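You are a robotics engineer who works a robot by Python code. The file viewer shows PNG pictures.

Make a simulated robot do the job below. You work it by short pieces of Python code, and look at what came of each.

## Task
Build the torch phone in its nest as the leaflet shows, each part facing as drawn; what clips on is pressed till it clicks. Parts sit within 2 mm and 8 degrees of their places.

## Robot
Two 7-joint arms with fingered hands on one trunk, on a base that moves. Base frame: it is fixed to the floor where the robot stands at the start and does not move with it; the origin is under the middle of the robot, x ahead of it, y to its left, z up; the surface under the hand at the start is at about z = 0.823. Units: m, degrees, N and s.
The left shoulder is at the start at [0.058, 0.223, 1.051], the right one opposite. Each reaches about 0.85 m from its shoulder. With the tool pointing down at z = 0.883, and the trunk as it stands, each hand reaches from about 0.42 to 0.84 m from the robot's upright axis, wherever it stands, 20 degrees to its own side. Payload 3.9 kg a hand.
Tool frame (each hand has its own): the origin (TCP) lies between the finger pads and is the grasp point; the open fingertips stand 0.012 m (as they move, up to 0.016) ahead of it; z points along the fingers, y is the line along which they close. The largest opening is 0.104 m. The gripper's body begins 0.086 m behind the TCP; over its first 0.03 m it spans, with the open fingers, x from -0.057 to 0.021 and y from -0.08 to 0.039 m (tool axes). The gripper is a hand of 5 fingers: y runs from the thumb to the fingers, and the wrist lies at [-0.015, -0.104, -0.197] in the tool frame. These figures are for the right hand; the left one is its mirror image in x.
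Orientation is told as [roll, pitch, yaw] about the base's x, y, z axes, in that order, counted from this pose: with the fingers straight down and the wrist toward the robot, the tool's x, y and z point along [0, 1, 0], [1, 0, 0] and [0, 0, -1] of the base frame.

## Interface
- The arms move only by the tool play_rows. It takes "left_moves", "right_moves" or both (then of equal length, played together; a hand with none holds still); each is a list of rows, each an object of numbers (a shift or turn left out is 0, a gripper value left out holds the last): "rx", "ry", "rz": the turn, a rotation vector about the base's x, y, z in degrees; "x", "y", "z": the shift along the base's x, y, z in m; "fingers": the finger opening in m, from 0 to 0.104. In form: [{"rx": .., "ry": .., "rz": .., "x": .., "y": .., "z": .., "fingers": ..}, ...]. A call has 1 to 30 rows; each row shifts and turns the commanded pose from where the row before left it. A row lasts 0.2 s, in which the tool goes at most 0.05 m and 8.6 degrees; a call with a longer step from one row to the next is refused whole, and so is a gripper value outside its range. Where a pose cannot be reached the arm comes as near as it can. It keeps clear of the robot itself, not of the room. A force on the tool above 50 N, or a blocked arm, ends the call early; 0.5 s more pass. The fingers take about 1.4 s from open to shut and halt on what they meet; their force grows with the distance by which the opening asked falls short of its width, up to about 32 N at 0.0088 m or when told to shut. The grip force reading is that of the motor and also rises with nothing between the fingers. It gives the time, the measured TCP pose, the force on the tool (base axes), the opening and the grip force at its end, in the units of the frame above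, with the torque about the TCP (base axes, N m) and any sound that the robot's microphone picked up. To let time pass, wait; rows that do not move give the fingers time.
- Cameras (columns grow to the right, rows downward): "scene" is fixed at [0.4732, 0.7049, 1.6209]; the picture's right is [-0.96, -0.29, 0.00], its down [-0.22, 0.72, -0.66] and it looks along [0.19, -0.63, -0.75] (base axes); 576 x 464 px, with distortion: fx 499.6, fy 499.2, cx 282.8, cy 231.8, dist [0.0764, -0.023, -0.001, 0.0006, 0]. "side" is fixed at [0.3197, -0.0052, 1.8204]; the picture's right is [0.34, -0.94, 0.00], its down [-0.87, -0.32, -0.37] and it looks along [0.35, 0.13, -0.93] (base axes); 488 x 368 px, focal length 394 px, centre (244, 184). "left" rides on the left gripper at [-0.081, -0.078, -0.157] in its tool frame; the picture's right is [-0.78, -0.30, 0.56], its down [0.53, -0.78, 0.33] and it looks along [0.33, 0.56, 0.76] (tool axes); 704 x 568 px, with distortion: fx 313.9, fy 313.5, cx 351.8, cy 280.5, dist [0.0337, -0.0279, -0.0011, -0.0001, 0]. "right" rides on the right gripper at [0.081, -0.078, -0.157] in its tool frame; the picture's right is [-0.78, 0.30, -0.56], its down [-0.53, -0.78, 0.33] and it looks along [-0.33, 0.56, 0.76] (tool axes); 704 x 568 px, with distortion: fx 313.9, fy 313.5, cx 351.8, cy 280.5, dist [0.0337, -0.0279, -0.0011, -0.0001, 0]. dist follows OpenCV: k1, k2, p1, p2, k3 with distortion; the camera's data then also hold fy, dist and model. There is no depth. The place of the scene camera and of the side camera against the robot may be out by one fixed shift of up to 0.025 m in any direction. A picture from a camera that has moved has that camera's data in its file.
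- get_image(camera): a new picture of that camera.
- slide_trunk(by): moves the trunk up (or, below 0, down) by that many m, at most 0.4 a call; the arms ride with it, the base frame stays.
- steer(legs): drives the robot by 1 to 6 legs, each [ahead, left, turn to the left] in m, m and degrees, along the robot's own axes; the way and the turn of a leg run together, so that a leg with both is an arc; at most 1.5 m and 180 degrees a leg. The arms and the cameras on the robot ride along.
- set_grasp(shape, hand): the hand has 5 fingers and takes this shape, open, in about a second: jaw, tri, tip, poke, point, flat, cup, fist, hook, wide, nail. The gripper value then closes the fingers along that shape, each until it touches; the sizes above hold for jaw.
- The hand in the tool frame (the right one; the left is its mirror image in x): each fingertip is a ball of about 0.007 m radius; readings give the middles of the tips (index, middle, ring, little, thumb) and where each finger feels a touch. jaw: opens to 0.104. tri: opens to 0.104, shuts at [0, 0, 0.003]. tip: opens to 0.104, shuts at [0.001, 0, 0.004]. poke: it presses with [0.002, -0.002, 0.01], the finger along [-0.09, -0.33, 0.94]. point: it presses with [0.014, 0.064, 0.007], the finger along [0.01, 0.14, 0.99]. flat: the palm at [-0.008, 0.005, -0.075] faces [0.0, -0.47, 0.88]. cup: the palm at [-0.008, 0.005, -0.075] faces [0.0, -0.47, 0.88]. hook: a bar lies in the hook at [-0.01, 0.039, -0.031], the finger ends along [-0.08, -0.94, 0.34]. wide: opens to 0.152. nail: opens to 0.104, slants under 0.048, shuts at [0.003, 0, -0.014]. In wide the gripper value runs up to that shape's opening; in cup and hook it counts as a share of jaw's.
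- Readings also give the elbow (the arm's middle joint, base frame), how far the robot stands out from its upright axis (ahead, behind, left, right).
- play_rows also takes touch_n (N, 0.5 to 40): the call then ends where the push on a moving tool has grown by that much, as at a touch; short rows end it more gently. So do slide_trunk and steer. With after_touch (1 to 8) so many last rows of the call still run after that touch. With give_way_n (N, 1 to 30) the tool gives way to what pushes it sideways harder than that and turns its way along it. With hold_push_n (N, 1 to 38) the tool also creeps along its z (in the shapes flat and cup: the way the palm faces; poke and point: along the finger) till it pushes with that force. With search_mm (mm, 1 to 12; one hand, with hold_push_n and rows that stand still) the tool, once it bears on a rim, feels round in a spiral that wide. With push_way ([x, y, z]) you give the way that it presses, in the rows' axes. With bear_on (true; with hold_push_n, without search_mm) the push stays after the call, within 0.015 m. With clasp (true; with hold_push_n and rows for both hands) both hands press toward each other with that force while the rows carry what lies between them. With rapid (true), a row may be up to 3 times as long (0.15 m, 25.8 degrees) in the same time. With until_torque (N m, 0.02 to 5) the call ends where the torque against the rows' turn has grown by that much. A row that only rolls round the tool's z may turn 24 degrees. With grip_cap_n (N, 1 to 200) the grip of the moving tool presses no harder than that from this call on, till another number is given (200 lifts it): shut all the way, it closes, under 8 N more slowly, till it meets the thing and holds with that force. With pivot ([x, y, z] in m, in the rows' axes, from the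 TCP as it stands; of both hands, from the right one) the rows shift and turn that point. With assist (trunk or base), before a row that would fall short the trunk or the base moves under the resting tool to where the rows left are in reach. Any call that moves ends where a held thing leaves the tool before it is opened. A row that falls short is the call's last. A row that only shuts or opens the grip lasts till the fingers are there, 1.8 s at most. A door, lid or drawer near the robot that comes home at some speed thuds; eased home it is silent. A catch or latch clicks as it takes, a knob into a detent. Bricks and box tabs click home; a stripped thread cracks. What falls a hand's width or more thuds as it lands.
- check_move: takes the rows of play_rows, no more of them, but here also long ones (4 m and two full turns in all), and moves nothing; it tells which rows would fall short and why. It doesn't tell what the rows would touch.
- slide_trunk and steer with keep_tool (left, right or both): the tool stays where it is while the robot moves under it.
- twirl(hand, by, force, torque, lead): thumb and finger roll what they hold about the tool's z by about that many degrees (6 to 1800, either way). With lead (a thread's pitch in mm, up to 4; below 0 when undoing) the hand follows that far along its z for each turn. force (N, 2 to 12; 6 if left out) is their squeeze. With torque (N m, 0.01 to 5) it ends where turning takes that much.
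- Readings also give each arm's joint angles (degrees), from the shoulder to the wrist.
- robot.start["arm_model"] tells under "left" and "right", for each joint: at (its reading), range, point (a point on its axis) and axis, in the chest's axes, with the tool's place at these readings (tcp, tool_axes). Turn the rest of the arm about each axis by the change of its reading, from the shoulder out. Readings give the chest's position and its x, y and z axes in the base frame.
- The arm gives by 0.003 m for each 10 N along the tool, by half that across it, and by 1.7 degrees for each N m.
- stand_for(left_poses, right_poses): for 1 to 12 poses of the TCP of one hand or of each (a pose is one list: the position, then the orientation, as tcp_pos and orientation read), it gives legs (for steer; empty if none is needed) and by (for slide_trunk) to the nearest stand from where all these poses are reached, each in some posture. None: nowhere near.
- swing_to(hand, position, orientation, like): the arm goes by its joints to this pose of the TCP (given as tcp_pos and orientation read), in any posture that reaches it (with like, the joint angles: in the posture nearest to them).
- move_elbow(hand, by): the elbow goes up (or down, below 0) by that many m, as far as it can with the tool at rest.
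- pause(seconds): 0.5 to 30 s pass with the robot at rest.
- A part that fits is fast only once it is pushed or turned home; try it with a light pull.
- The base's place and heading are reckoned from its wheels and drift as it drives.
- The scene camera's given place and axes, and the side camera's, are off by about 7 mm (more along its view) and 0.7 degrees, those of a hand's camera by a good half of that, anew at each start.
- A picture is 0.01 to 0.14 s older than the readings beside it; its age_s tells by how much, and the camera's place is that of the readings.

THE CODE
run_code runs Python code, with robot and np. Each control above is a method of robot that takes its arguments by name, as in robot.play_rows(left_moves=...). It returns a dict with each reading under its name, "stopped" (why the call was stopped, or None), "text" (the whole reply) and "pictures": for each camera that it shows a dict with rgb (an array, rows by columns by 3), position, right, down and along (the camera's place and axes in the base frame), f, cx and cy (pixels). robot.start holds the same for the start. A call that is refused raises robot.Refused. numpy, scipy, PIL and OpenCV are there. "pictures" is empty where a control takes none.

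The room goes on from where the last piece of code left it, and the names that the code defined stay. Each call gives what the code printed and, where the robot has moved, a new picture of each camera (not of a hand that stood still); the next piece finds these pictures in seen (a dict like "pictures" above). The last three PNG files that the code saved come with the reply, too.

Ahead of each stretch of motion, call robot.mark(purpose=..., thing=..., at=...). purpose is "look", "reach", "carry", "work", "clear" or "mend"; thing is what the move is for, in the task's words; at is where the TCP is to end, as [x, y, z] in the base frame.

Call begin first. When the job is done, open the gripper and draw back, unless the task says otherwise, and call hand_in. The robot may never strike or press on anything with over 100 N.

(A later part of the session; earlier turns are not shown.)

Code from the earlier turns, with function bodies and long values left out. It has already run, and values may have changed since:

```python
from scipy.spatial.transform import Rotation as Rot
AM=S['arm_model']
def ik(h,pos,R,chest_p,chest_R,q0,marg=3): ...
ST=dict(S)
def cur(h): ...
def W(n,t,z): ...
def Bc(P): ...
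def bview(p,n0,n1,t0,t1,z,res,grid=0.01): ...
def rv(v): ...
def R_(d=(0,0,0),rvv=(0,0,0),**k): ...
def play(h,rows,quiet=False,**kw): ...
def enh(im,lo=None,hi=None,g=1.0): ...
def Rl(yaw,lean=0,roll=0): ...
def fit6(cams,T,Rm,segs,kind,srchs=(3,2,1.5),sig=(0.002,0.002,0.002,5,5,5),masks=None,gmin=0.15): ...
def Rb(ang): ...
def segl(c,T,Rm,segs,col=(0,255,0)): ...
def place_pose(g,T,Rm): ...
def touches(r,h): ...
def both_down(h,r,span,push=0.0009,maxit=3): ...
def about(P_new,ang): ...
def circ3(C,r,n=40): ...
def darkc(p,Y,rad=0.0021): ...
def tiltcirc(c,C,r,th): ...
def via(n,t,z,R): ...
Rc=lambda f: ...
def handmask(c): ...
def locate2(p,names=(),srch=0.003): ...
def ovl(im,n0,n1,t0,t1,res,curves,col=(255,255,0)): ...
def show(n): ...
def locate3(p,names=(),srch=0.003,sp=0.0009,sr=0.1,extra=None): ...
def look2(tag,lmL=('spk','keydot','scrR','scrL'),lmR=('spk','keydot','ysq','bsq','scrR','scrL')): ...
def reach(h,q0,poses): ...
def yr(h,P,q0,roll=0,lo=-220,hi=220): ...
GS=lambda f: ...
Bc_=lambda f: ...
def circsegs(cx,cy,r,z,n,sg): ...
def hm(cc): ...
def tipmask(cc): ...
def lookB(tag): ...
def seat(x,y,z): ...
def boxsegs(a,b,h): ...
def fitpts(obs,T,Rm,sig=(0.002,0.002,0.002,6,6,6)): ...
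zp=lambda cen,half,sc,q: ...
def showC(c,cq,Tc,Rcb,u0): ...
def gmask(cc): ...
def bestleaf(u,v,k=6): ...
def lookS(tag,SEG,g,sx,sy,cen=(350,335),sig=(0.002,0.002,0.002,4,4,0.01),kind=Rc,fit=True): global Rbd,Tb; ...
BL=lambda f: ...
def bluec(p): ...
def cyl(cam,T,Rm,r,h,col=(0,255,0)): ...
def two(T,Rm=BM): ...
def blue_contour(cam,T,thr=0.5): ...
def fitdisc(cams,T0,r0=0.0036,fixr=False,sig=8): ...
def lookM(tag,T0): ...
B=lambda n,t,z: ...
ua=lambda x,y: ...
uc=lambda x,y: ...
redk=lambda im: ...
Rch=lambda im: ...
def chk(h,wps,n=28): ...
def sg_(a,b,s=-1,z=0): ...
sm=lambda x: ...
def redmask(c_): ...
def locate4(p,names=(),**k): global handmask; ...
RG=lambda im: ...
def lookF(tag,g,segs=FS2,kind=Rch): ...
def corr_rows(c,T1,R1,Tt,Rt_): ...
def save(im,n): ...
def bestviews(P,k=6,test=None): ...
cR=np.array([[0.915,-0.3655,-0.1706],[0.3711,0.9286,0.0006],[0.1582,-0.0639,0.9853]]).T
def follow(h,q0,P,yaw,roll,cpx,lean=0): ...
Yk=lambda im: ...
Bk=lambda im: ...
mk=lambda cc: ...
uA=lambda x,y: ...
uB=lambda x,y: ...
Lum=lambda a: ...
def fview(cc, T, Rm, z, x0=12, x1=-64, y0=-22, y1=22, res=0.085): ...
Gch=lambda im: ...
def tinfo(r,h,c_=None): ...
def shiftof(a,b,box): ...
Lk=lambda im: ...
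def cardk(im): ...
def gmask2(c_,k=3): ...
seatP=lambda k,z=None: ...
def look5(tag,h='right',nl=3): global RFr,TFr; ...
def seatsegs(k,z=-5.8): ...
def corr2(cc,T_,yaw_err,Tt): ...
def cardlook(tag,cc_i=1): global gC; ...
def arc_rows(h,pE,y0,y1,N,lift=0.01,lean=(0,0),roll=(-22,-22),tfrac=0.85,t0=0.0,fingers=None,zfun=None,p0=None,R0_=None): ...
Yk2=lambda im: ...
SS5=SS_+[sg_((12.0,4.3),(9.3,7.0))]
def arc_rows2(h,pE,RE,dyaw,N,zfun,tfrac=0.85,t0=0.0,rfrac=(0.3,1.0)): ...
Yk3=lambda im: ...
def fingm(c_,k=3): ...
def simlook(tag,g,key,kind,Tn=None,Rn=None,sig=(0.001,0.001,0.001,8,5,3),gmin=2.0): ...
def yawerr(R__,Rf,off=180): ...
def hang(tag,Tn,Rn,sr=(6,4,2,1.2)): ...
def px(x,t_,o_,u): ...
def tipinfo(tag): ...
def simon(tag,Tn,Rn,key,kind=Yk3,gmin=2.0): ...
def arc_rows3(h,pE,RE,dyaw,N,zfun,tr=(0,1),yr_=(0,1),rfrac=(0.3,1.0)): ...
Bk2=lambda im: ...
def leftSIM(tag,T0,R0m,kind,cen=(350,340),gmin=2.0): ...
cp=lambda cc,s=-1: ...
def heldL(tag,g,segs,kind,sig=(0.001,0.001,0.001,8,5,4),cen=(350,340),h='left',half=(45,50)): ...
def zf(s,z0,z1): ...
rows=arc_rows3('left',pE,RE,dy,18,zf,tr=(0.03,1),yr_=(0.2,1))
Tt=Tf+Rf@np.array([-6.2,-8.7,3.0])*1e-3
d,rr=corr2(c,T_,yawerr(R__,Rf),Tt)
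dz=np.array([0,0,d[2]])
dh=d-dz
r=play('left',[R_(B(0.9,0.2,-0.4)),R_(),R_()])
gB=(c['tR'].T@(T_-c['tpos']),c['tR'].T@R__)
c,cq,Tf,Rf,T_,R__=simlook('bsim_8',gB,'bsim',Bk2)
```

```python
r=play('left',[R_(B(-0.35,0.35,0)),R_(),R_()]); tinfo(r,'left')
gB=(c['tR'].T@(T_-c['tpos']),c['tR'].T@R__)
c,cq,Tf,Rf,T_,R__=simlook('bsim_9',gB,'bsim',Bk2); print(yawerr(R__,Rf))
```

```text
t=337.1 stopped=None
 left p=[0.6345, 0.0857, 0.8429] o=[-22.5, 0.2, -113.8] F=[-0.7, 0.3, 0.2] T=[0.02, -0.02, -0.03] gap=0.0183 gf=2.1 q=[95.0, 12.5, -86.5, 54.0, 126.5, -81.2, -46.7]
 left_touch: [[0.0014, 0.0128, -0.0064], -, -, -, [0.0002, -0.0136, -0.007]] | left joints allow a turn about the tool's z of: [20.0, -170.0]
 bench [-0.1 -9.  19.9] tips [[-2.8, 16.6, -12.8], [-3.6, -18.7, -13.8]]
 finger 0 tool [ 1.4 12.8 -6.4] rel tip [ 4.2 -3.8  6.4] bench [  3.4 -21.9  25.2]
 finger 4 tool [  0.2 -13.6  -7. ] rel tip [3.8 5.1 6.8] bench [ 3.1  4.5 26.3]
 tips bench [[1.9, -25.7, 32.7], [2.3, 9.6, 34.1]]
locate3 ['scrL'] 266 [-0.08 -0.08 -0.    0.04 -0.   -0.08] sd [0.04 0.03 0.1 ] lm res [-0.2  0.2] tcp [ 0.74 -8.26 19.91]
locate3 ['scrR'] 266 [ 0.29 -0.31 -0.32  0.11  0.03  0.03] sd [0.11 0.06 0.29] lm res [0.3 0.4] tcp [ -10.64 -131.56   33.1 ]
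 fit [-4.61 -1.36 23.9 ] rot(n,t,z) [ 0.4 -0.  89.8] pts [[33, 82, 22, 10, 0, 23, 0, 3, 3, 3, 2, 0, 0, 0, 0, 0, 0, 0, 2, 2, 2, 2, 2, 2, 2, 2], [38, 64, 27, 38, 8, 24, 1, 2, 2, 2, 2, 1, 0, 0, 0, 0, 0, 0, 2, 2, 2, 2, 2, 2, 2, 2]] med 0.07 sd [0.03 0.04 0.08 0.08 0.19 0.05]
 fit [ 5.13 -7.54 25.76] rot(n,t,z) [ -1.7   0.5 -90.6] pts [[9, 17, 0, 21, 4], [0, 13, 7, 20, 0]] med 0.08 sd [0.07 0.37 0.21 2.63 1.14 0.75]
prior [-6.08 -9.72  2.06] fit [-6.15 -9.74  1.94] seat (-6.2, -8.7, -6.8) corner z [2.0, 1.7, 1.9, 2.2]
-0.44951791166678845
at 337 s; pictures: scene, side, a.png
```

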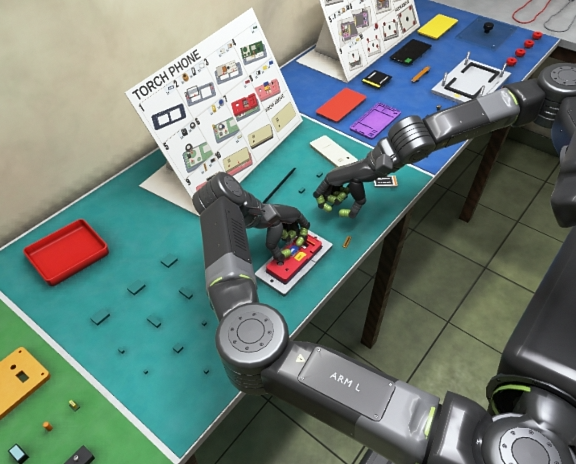

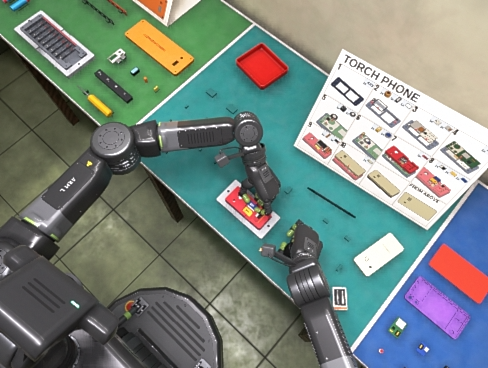

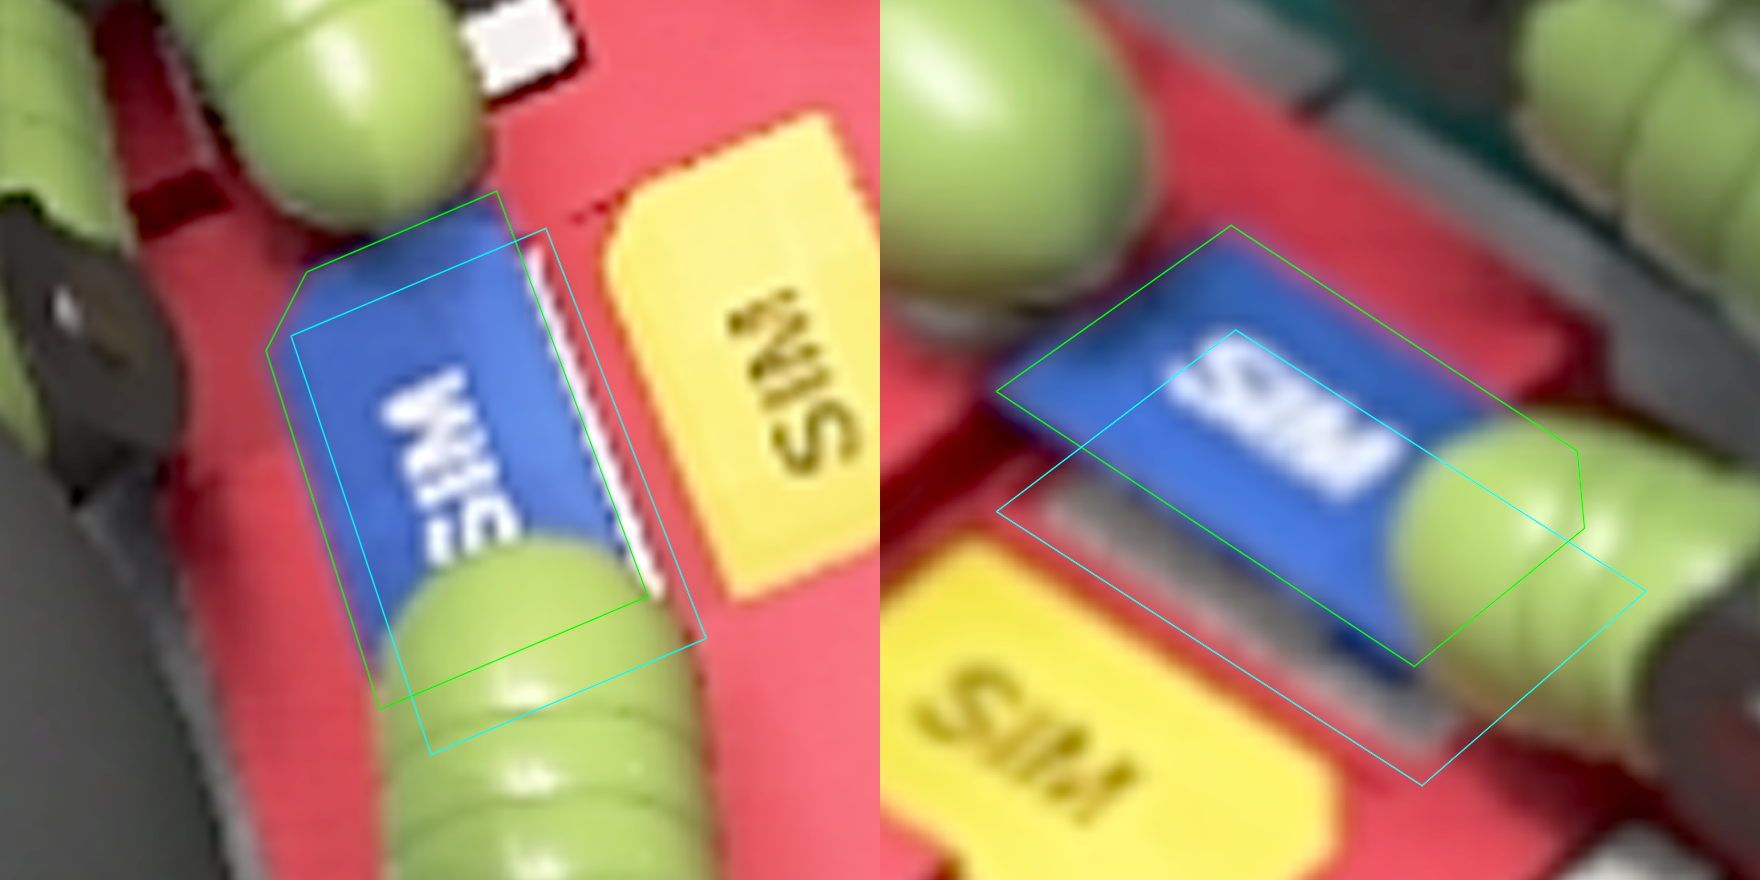

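```python
r=play('left',[R_(B(-0.35,0,-0.25)),R_(),R_()]); tinfo(r,'left')
gB=(c['tR'].T@(T_-c['tpos']),c['tR'].T@R__)
c,cq,Tf,Rf,T_,R__=simlook('bsim_10',gB,'bsim',Bk2); print(yawerr(R__,Rf))
```

```text
t=337.8 stopped=None
 left p=[0.6347, 0.0875, 0.8409] o=[-22.5, 0.2, -113.8] F=[-0.4, -0.7, 1.6] T=[0.04, 0.0, -0.01] gap=0.0183 gf=2.3 q=[94.9, 12.6, -86.5, 54.1, 126.5, -81.2, -46.8]
 left_touch: [[0.0008, 0.0119, -0.007], -, -, -, [0.0004, -0.0134, -0.0067]] | left joints allow a turn about the tool's z of: [30.0, -170.0]
 bench [-0.6 -7.3 17.9] tips [[-2.8, 16.6, -12.8], [-2.7, -18.6, -15.0]]
 finger 0 tool [ 0.8 11.9 -7. ] rel tip [ 3.6 -4.7  5.8] bench [  2.6 -19.3  24. ]
 finger 4 tool [  0.4 -13.4  -6.7] rel tip [3.1 5.2 8.3] bench [ 2.7  6.  24. ]
 tips bench [[1.4, -24.0, 30.7], [3.1, 11.2, 32.9]]
locate3 ['scrL'] 265 [ 0.54 -0.68  0.7   0.07 -0.02 -0.07] sd [0.04 0.03 0.1 ] lm res [-0.2  0.2] tcp [ 0.66 -7.61 18.98]
locate3 ['scrR'] 270 [ 0.37 -0.3  -0.38  0.13  0.06  0.04] sd [0.11 0.06 0.29] lm res [0.3 0.4] tcp [ -10.63 -131.6    33.09]
 fit [-4.61 -1.33 23.87] rot(n,t,z) [ 0.5  0.  89.8] pts [[32, 82, 22, 10, 0, 24, 1, 3, 3, 3, 2, 0, 0, 0, 0, 0, 0, 0, 2, 2, 2, 2, 2, 2, 2, 2], [38, 64, 27, 38, 7, 24, 1, 2, 2, 2, 2, 1, 0, 0, 0, 0, 0, 0, 2, 2, 2, 2, 2, 2, 2, 2]] med 0.07 sd [0.03 0.04 0.08 0.08 0.19 0.05]
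 fit [ 5.07 -6.94 24.83] rot(n,t,z) [ -1.9   0.8 -90.7] pts [[9, 17, 0, 21, 4], [0, 13, 8, 21, 0]] med 0.06 sd [0.07 0.36 0.19 2.64 1.1  0.76]
prior [-5.52 -9.67  1.03] fit [-5.57 -9.69  1.04] seat (-6.2, -8.7, -6.8) corner z [1.0, 0.7, 1.0, 1.4]
-0.4755057081469545
at 338 s; pictures: scene, side, a.png
```

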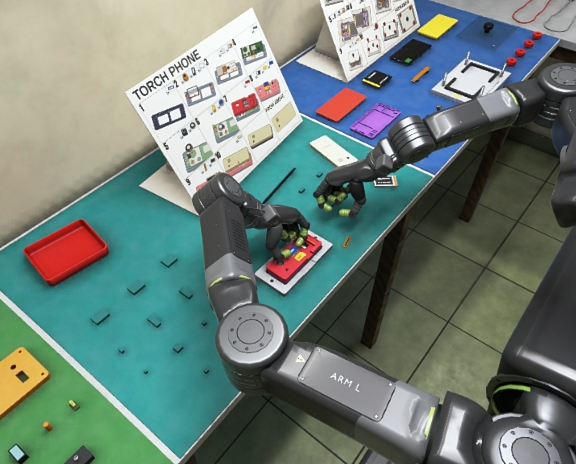

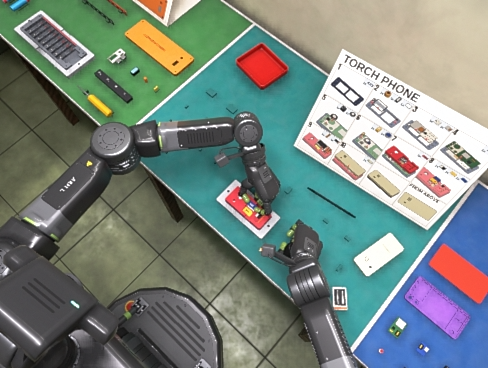

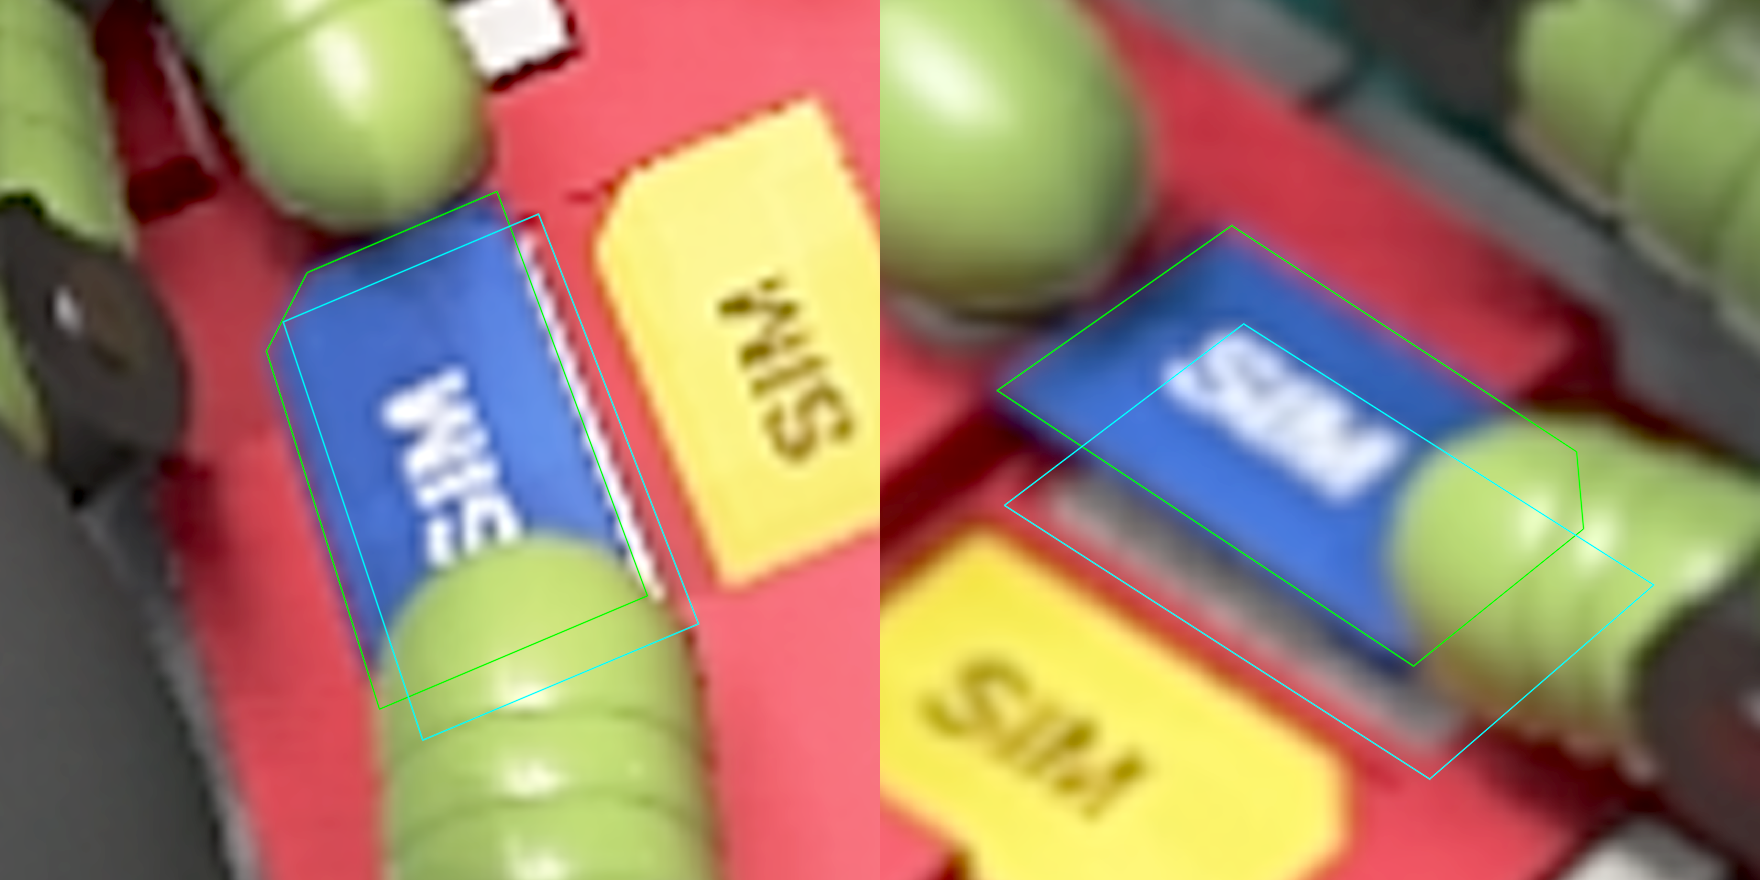

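```python
r=play('left',[R_(B(-0.45,-0.2,0.2)),R_(B(-0.4,-0.15,0.0)),R_()]); tinfo(r,'left')
gB=(c['tR'].T@(T_-c['tpos']),c['tR'].T@R__)
c,cq,Tf,Rf,T_,R__=simlook('bsim_11',gB,'bsim',Bk2); print(yawerr(R__,Rf))
```

```text
t=338.6 stopped=None
 left p=[0.6345, 0.0855, 0.8422] o=[-22.5, 0.2, -113.8] F=[-0.1, -0.5, -1.0] T=[0.02, 0.01, -0.03] gap=0.0183 gf=2.5 q=[94.9, 12.8, -86.5, 54.6, 126.4, -81.0, -46.5]
 left_touch: [[0.0011, 0.0124, -0.0063], -, -, -, [0.0011, -0.0126, -0.0074]] | left joints allow a turn about the tool's z of: [30.0, -170.0]
 bench [ 0.  -9.2 19.2] tips [[-2.8, 16.6, -12.8], [-2.7, -18.6, -15.0]]
 finger 0 tool [ 1.1 12.4 -6.3] rel tip [ 3.9 -4.2  6.5] bench [  3.2 -21.7  24.6]
 finger 4 tool [  1.1 -12.6  -7.4] rel tip [3.8 6.  7.6] bench [ 4.2  3.3 25.7]
 tips bench [[2.0, -25.9, 32.0], [3.7, 9.3, 34.2]]
locate3 ['scrL'] 266 [-0.1   1.22  0.12  0.09 -0.03 -0.05] sd [0.04 0.03 0.1 ] lm res [-0.2  0.2] tcp [-0.36 -7.85 19.09]
locate3 ['scrR'] 276 [ 0.39 -0.36 -0.45  0.15  0.07  0.05] sd [0.11 0.06 0.29] lm res [0.3 0.4] tcp [ -10.55 -131.52   32.96]
 fit [-4.61 -1.33 23.86] rot(n,t,z) [ 0.5  0.  89.8] pts [[31, 82, 22, 9, 0, 22, 0, 3, 3, 3, 1, 0, 0, 0, 0, 0, 0, 0, 2, 2, 2, 2, 2, 2, 2, 2], [37, 64, 27, 38, 7, 27, 1, 2, 2, 2, 2, 0, 0, 0, 0, 0, 0, 0, 2, 2, 2, 2, 2, 2, 2, 2]] med 0.06 sd [0.03 0.04 0.08 0.08 0.19 0.05]
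 fit [ 3.96 -7.12 25.17] rot(n,t,z) [ -1.3   0.8 -90.5] pts [[9, 17, 0, 21, 4], [0, 14, 11, 21, 0]] med 0.05 sd [0.06 0.34 0.17 2.56 1.09 0.73]
prior [-5.82 -8.67  1.15] fit [-5.76 -8.57  1.38] seat (-6.2, -8.7, -6.8) corner z [1.3, 1.1, 1.5, 1.7]
-0.32804958337280254
at 339 s; pictures: scene, side, a.png
```

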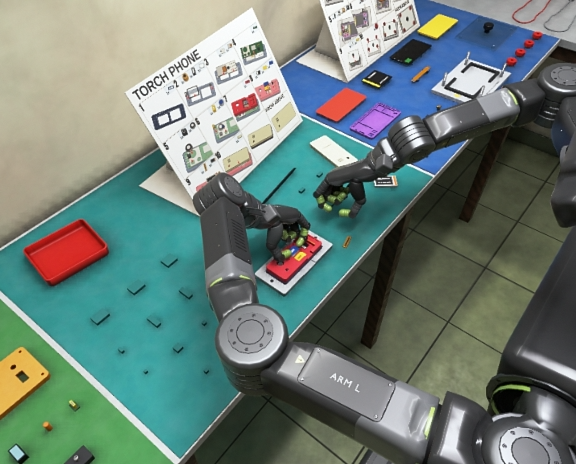

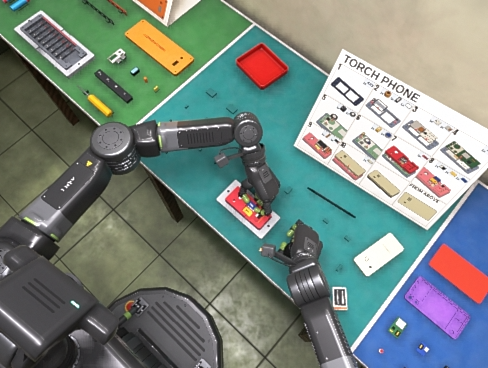

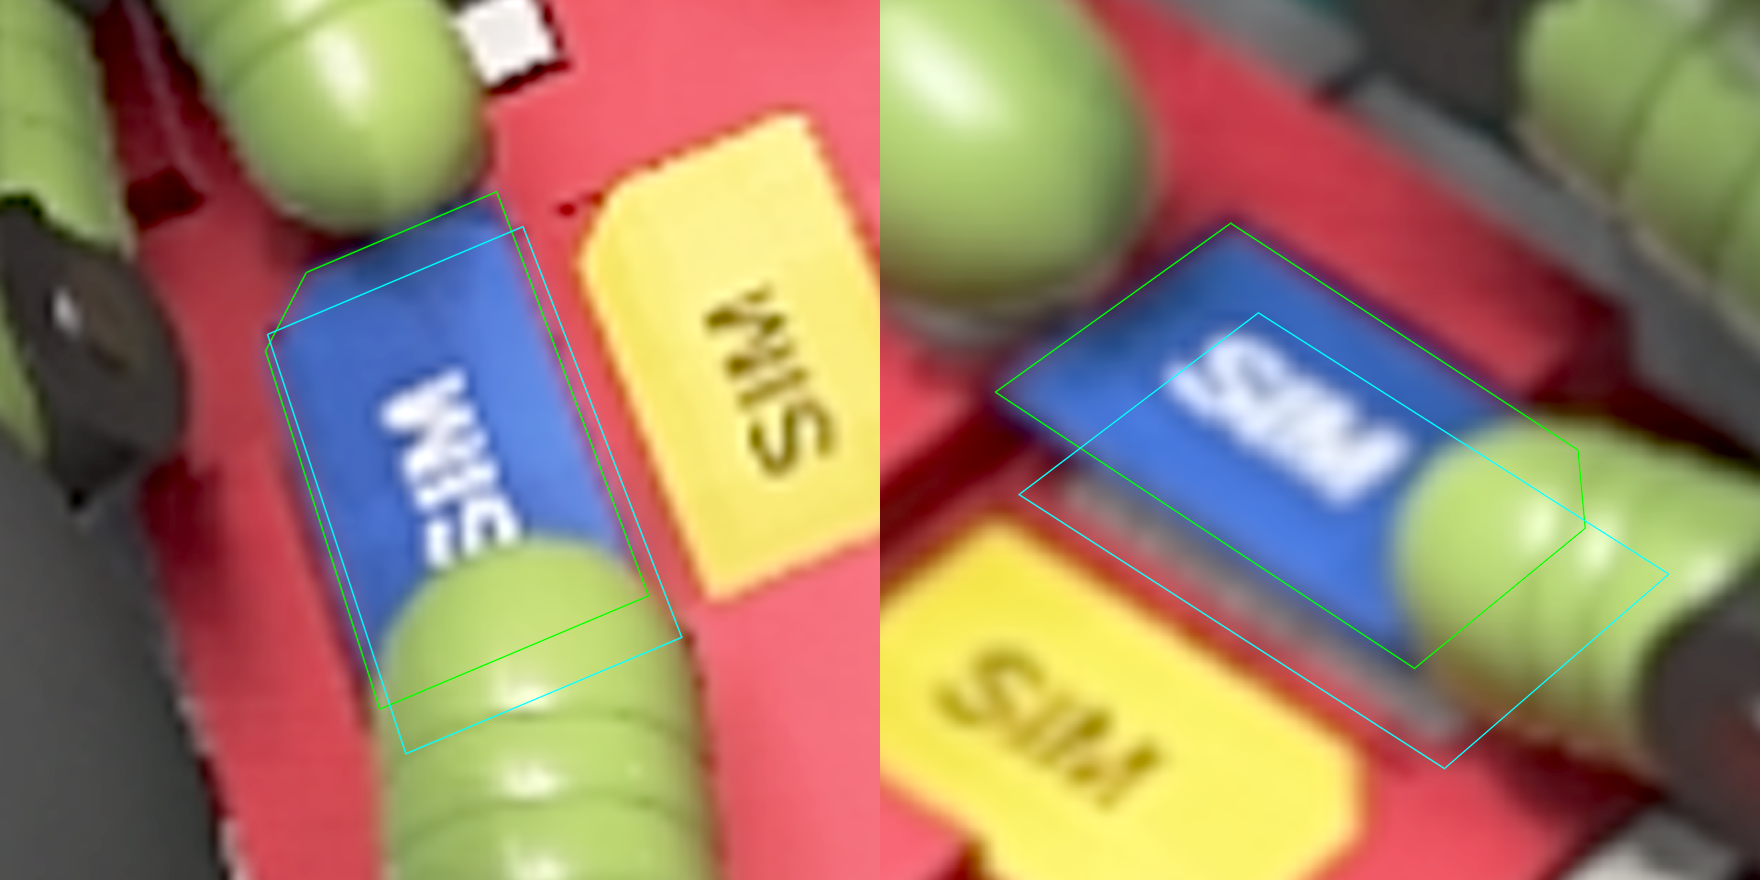

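```python
r=play('left',[R_(fingers=0.0245),R_(),R_()]); tinfo(r,'left')
Tn=Tf+Rf@np.array([-6.2,-8.7,-5.4])*1e-3
c,cq,Tf,Rf,T_,R__=simon('bsim_12',Tn,Rf@rv([0,0,np.pi]),'bsim',Bk2)
```

```text
t=340.0 stopped=None
 left p=[0.6343, 0.0853, 0.8423] o=[-22.5, 0.2, -113.8] F=[-0.3, -0.8, 0.4] T=[0.01, -0.01, 0.01] gap=0.0253 gf=0.0 q=[94.9, 12.8, -86.5, 54.6, 126.4, -81.0, -46.5]
 left joints allow a turn about the tool's z of: [30.0, -170.0]
 bench [-0.1 -9.5 19.3] tips [[-1.5, 20.2, -14.0], [-2.4, -20.1, -14.7]]
 tips bench [[3.4, -29.8, 32.7], [3.8, 10.5, 33.9]]
locate3 ['scrL'] 266 [-0.14  1.25  0.21  0.08 -0.02 -0.06] sd [0.04 0.03 0.1 ] lm res [-0.3  0.3] tcp [-0.47 -8.12 19.3 ]
locate3 ['scrR'] 271 [ 0.36 -0.3  -0.29  0.11  0.05  0.04] sd [0.11 0.06 0.29] lm res [0.3 0.4] tcp [ -10.61 -131.59   33.13]
 fit [-4.6  -1.34 23.9 ] rot(n,t,z) [ 0.4  0.  89.8] pts [[31, 82, 22, 9, 0, 20, 0, 3, 3, 3, 1, 0, 0, 0, 0, 0, 0, 0, 2, 2, 2, 2, 2, 2, 2, 2], [35, 64, 27, 35, 5, 26, 1, 2, 2, 2, 2, 0, 0, 0, 0, 0, 0, 0, 2, 2, 2, 2, 2, 2, 2, 2]] med 0.06 sd [0.03 0.04 0.08 0.08 0.19 0.05]
tips [[-27.1, -7.6, 8.8], [13.2, -7.9, 10.1]]
 fit [ 4.06 -7.02 18.36] rot(n,t,z) [  7.4  -2.  -90. ] pts [[9, 14, 0, 19, 3], [4, 12, 9, 20, 0]] med 0.09 sd [0.08 0.14 0.18 1.12 2.04 0.64]
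sim [-5.65 -8.71 -5.49] 0.2
at 340 s; pictures: scene, left, side, a.png
```

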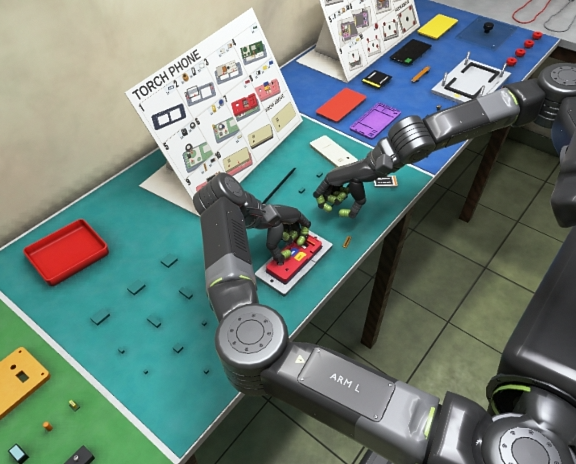

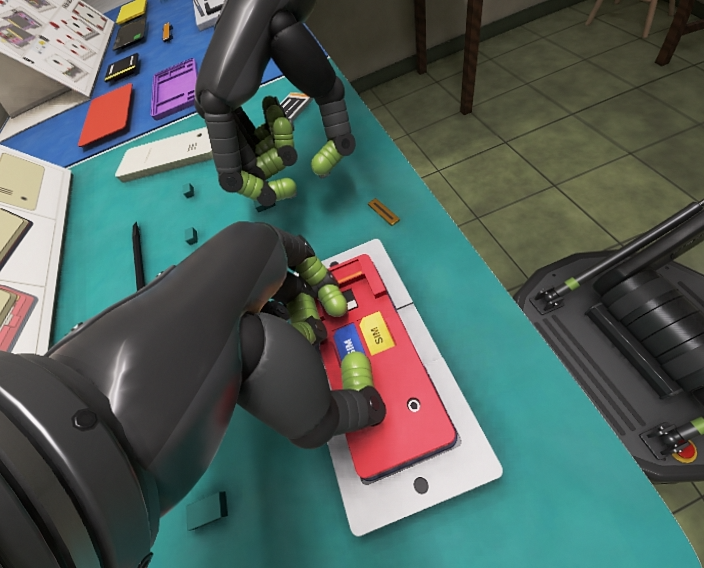

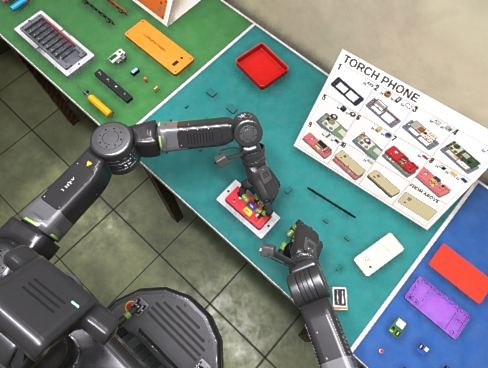

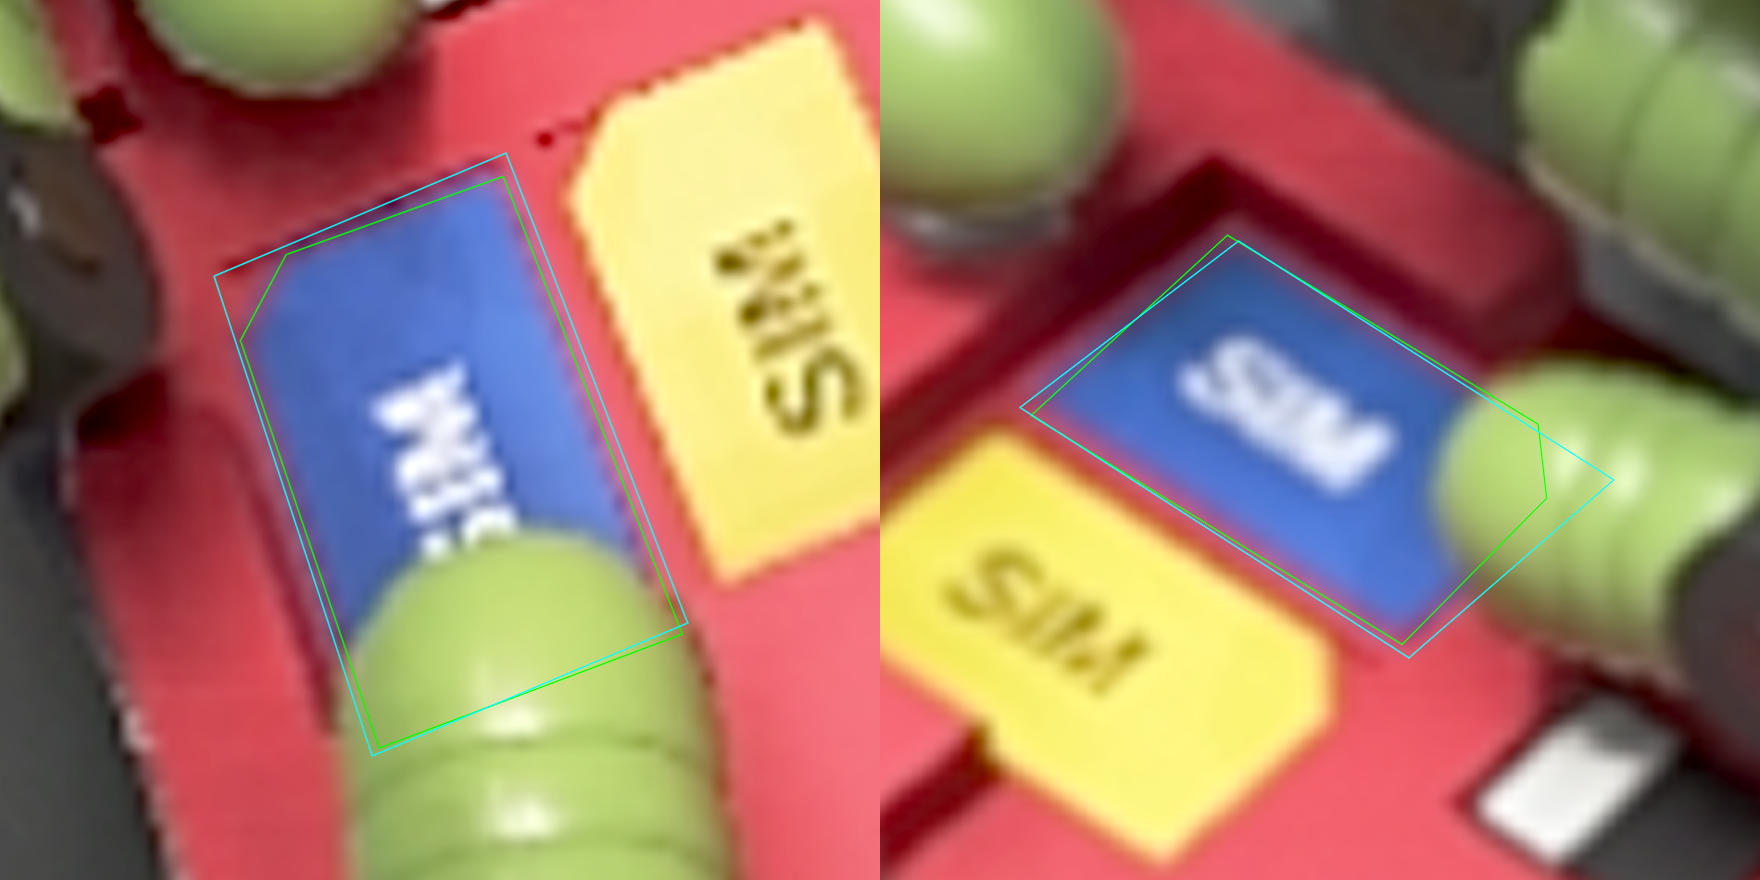

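```python
print(ST["right joints allow a turn about the tool's z of"],ST['right_joint angles'],ST['left_joint angles'])
im=np.hstack([enh(bview(x,-0.085,-0.035,-0.14,-0.088,0.001,0.00006),g=0.8) for x in (c,cq)]); save(im,'a.png')
save(cq['rgb'],'b.png')
```

```text
[340.0, -20.0] [106.1, 56.5, -101.2, 115.0, -109.0, 44.5, -116.5] [94.9, 12.8, -86.5, 54.6, 126.4, -81.0, -46.5]
at 340 s; pictures: a.png, b.png
```

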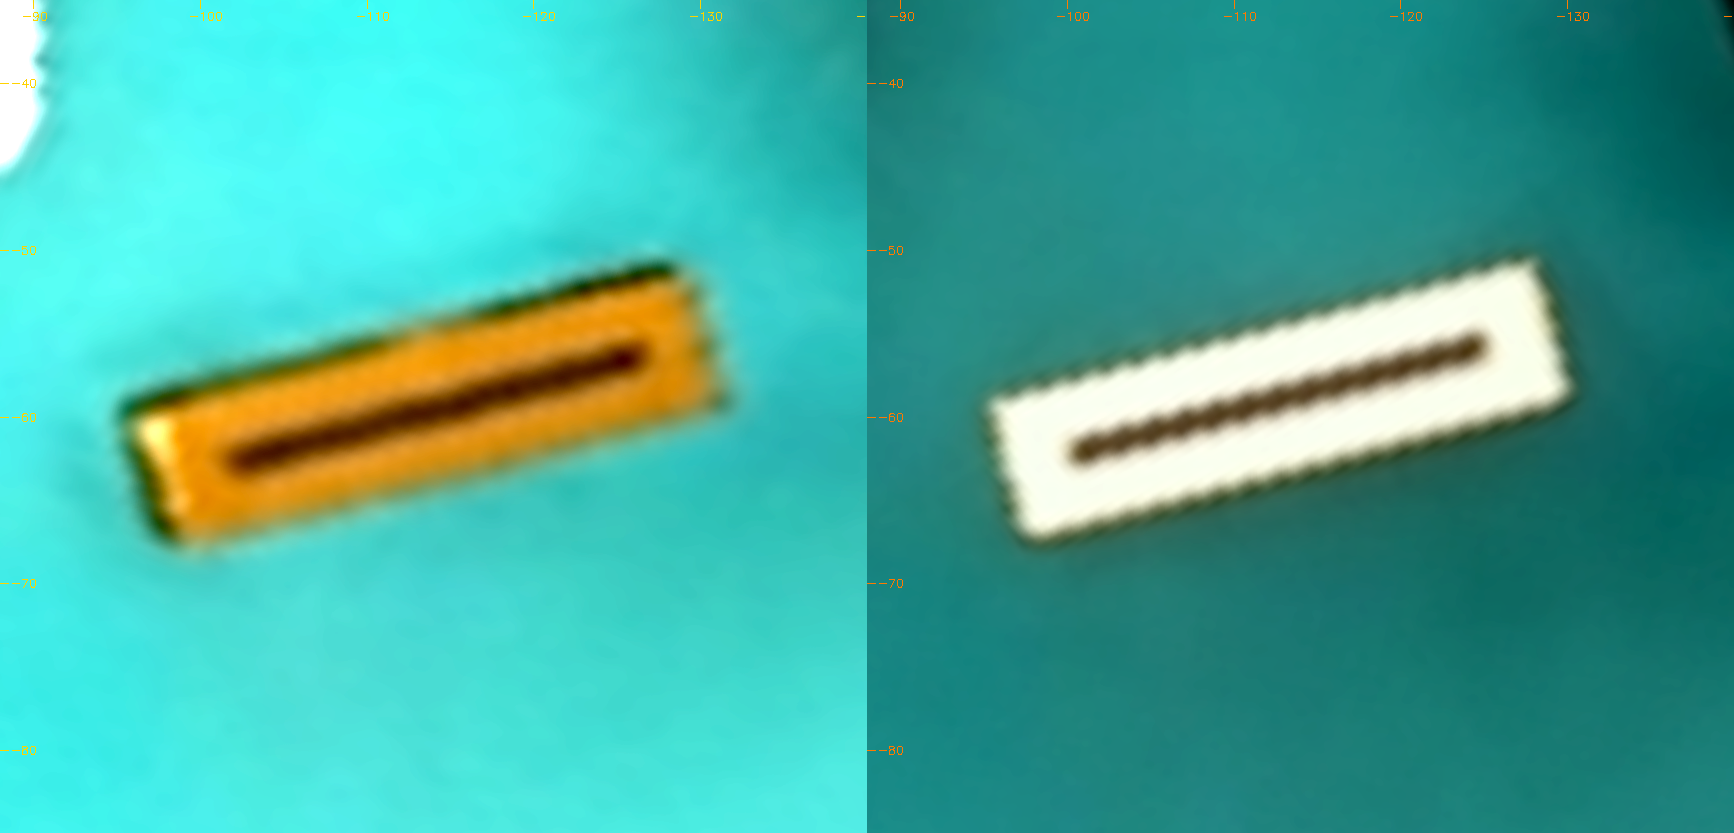

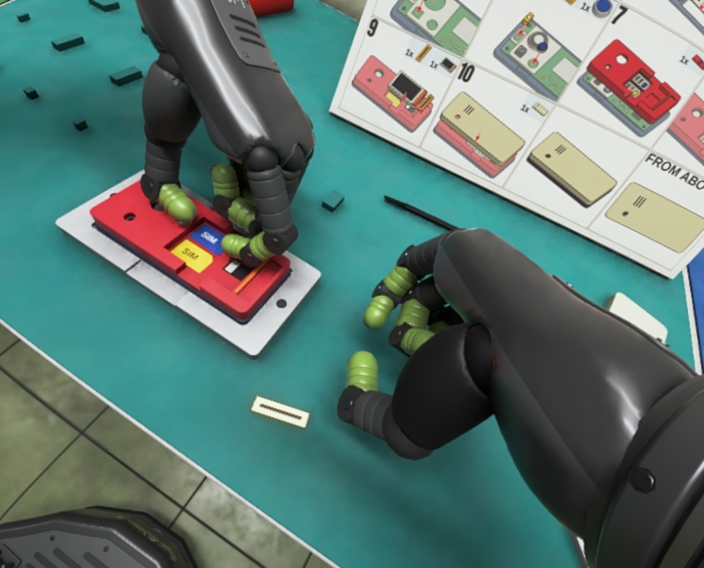

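```python
cornerP=cp; cp=np.array(ST['chest position'],float); print(cp,cR,ST['chest axes'])
Pa=W(-0.059,-0.1135,-0.006); Ps=seatP('ant',1.0)-[0,0,0.007]
def marg(h,q): rg=np.array(AM[h]['range']); return np.minimum(q-rg[:,0],rg[:,1]-q).round(0)
def seq(h,lst,q0=None):
    q=np.array(ST[h+'_joint angles'] if q0 is None else q0,float); p0,R0_=cur(h)
    for P,Rw in lst:
        for s in np.linspace(0.1,1,10):
            Ri=rv(Rot.from_matrix(Rw@R0_.T).as_rotvec()*s)@R0_
            q,e=ik(h,p0+(P-p0)*s,Ri,cp,cR,q)
        print(h,(Bc(P)*1000).round(0),'e',round(e,1),q.round(0),marg(h,q).min()); p0,R0_=P,Rw
    return q
seq('left',[(Pa,Rl(-75.5,0.5,-22)),(Ps,Rl(0,0.5,-22))])
seq('right',[(Pa,Rl(-75.5,0.5,22)),(Ps,Rl(0,0.5,22))])
print(AM['left']['range'],AM['right']['range'])
```

```text
[0.1657 0.2851 1.0561] [[ 0.915   0.3711  0.1582]
 [-0.3655  0.9286 -0.0639]
 [-0.1706  0.0006  0.9853]] [[0.9153, -0.3656, -0.1688], [0.3711, 0.9286, 0.0011], [0.1564, -0.0636, 0.9856]]
left [ -59. -114.   -6.] e 0.0 [ 95.  12. -93.  77. 117. -53. -16.] 35.0
left [ -5. -55.  18.] e 0.0 [ 105.   22. -103.  107.   51.  -60.  106.] 37.0
right [ -59. -114.   -6.] e 0.0 [ 104.   22. -105.  118. -117.  112.   -2.] 3.0
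right [ -5. -55.  18.] e 0.0 [ 113.   39. -113.  116. -128.   50.  -77.] 28.0
[[-66.0, 170.0], [-23.0, 147.0], [-147.0, 147.0], [2.0, 144.0], [-164.0, 164.0], [-115.0, 115.0], [-172.0, 172.0]] [[-66.0, 170.0], [-23.0, 147.0], [-147.0, 147.0], [2.0, 144.0], [-164.0, 164.0], [-115.0, 115.0], [-172.0, 172.0]]
at 340 s; pictures: none, as the robot has not moved
```

```python
p,R=cur('left')
robot.mark(purpose='clear',thing='blue SIM card',at=[float(x) for x in p+B(0,0,22)])
r=play('left',[R_(B(0,0,4)),R_(B(0,0,9),fingers=0.035),R_(B(0,0,9))])
Tn=Tf+Rf@np.array([-6.0,-8.7,-5.6])*1e-3
c,cq,Tf,Rf,Tb,Rb_=simon('bsim_13',Tn,Rf@rv([0,0,np.pi]),'bsim',Bk2)
Tn=Tf+Rf@np.array([-6.2,8.7,-5.6])*1e-3
Ty,Ry_=fit6([c,cq],Tn,Rf@rv([0,0,np.pi]),SS5,Yk3,srchs=(4,2,1.2),sig=(0.002,0.002,0.0006,3,3,5),masks=[fingm(c),fingm(cq)],gmin=2.0); print('yellow',(Rf.T@(Ty-Tf)*1000).round(2))
save(np.vstack([enh(fview(x,Tf,Rf,-5.6,x1=-46,res=0.05),g=0.8) for x in (c,cq)]),'b.png')
```

```text
t=341.0 stopped=None
 left p=[0.6333, 0.0862, 0.8628] o=[-22.3, 0.3, -113.9] F=[0.4, -0.2, -0.4] T=[-0.01, -0.05, -0.02] gap=0.035 gf=0.0 q=[97.8, 13.1, -87.7, 55.4, 128.7, -81.5, -45.3]
 left joints allow a turn about the tool's z of: [30.0, -170.0]
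 bench [-1.4 -9.  39.8] tips [[-2.5, 26.0, -12.8], [-1.5, -24.8, -14.7]]
locate3 ['scrL'] 242 [-0.54  0.02 -0.18  0.06 -0.02 -0.  ] sd [0.07 0.06 0.13] lm res [-0.2  0.2] tcp [-1.37 -8.8  40.74]
locate3 ['scrR'] 267 [ 0.33 -0.34 -0.24  0.12  0.05  0.03] sd [0.11 0.06 0.29] lm res [0.3 0.5] tcp [ -10.72 -131.57   33.34]
 fit [-4.62 -1.36 23.96] rot(n,t,z) [ 0.3  0.  89.8] pts [[29, 76, 21, 14, 0, 16, 0, 1, 3, 3, 3, 0, 0, 0, 0, 0, 0, 0, 2, 2, 2, 2, 2, 2, 2, 2], [38, 64, 27, 38, 14, 29, 2, 2, 2, 2, 2, 2, 2, 0, 0, 0, 0, 2, 2, 2, 2, 2, 2, 2, 2, 2]] med 0.06 sd [0.03 0.04 0.08 0.08 0.17 0.05]
tips [[-33.6, -5.1, 29.4], [17.2, -7.8, 31.2]]
 fit [ 4.05 -7.16 18.32] rot(n,t,z) [  6.9  -0.8 -89.8] pts [[8, 9, 0, 18, 3], [8, 16, 11, 20, 3]] med 0.1 sd [0.09 0.12 0.19 0.94 1.87 0.64]
sim [-5.77 -8.72 -5.59] 0.4
 fit [-13.54  -7.88  18.79] rot(n,t,z) [  1.    0.4 -90.5] pts [[8, 18, 12, 21, 3], [9, 17, 12, 21, 3]] med 0.11 sd [0.07 0.08 0.14 0.65 1.53 0.5 ]
yellow [-6.55  8.87 -5.22]
at 341 s; pictures: scene, left, side, a.png, b.png
```

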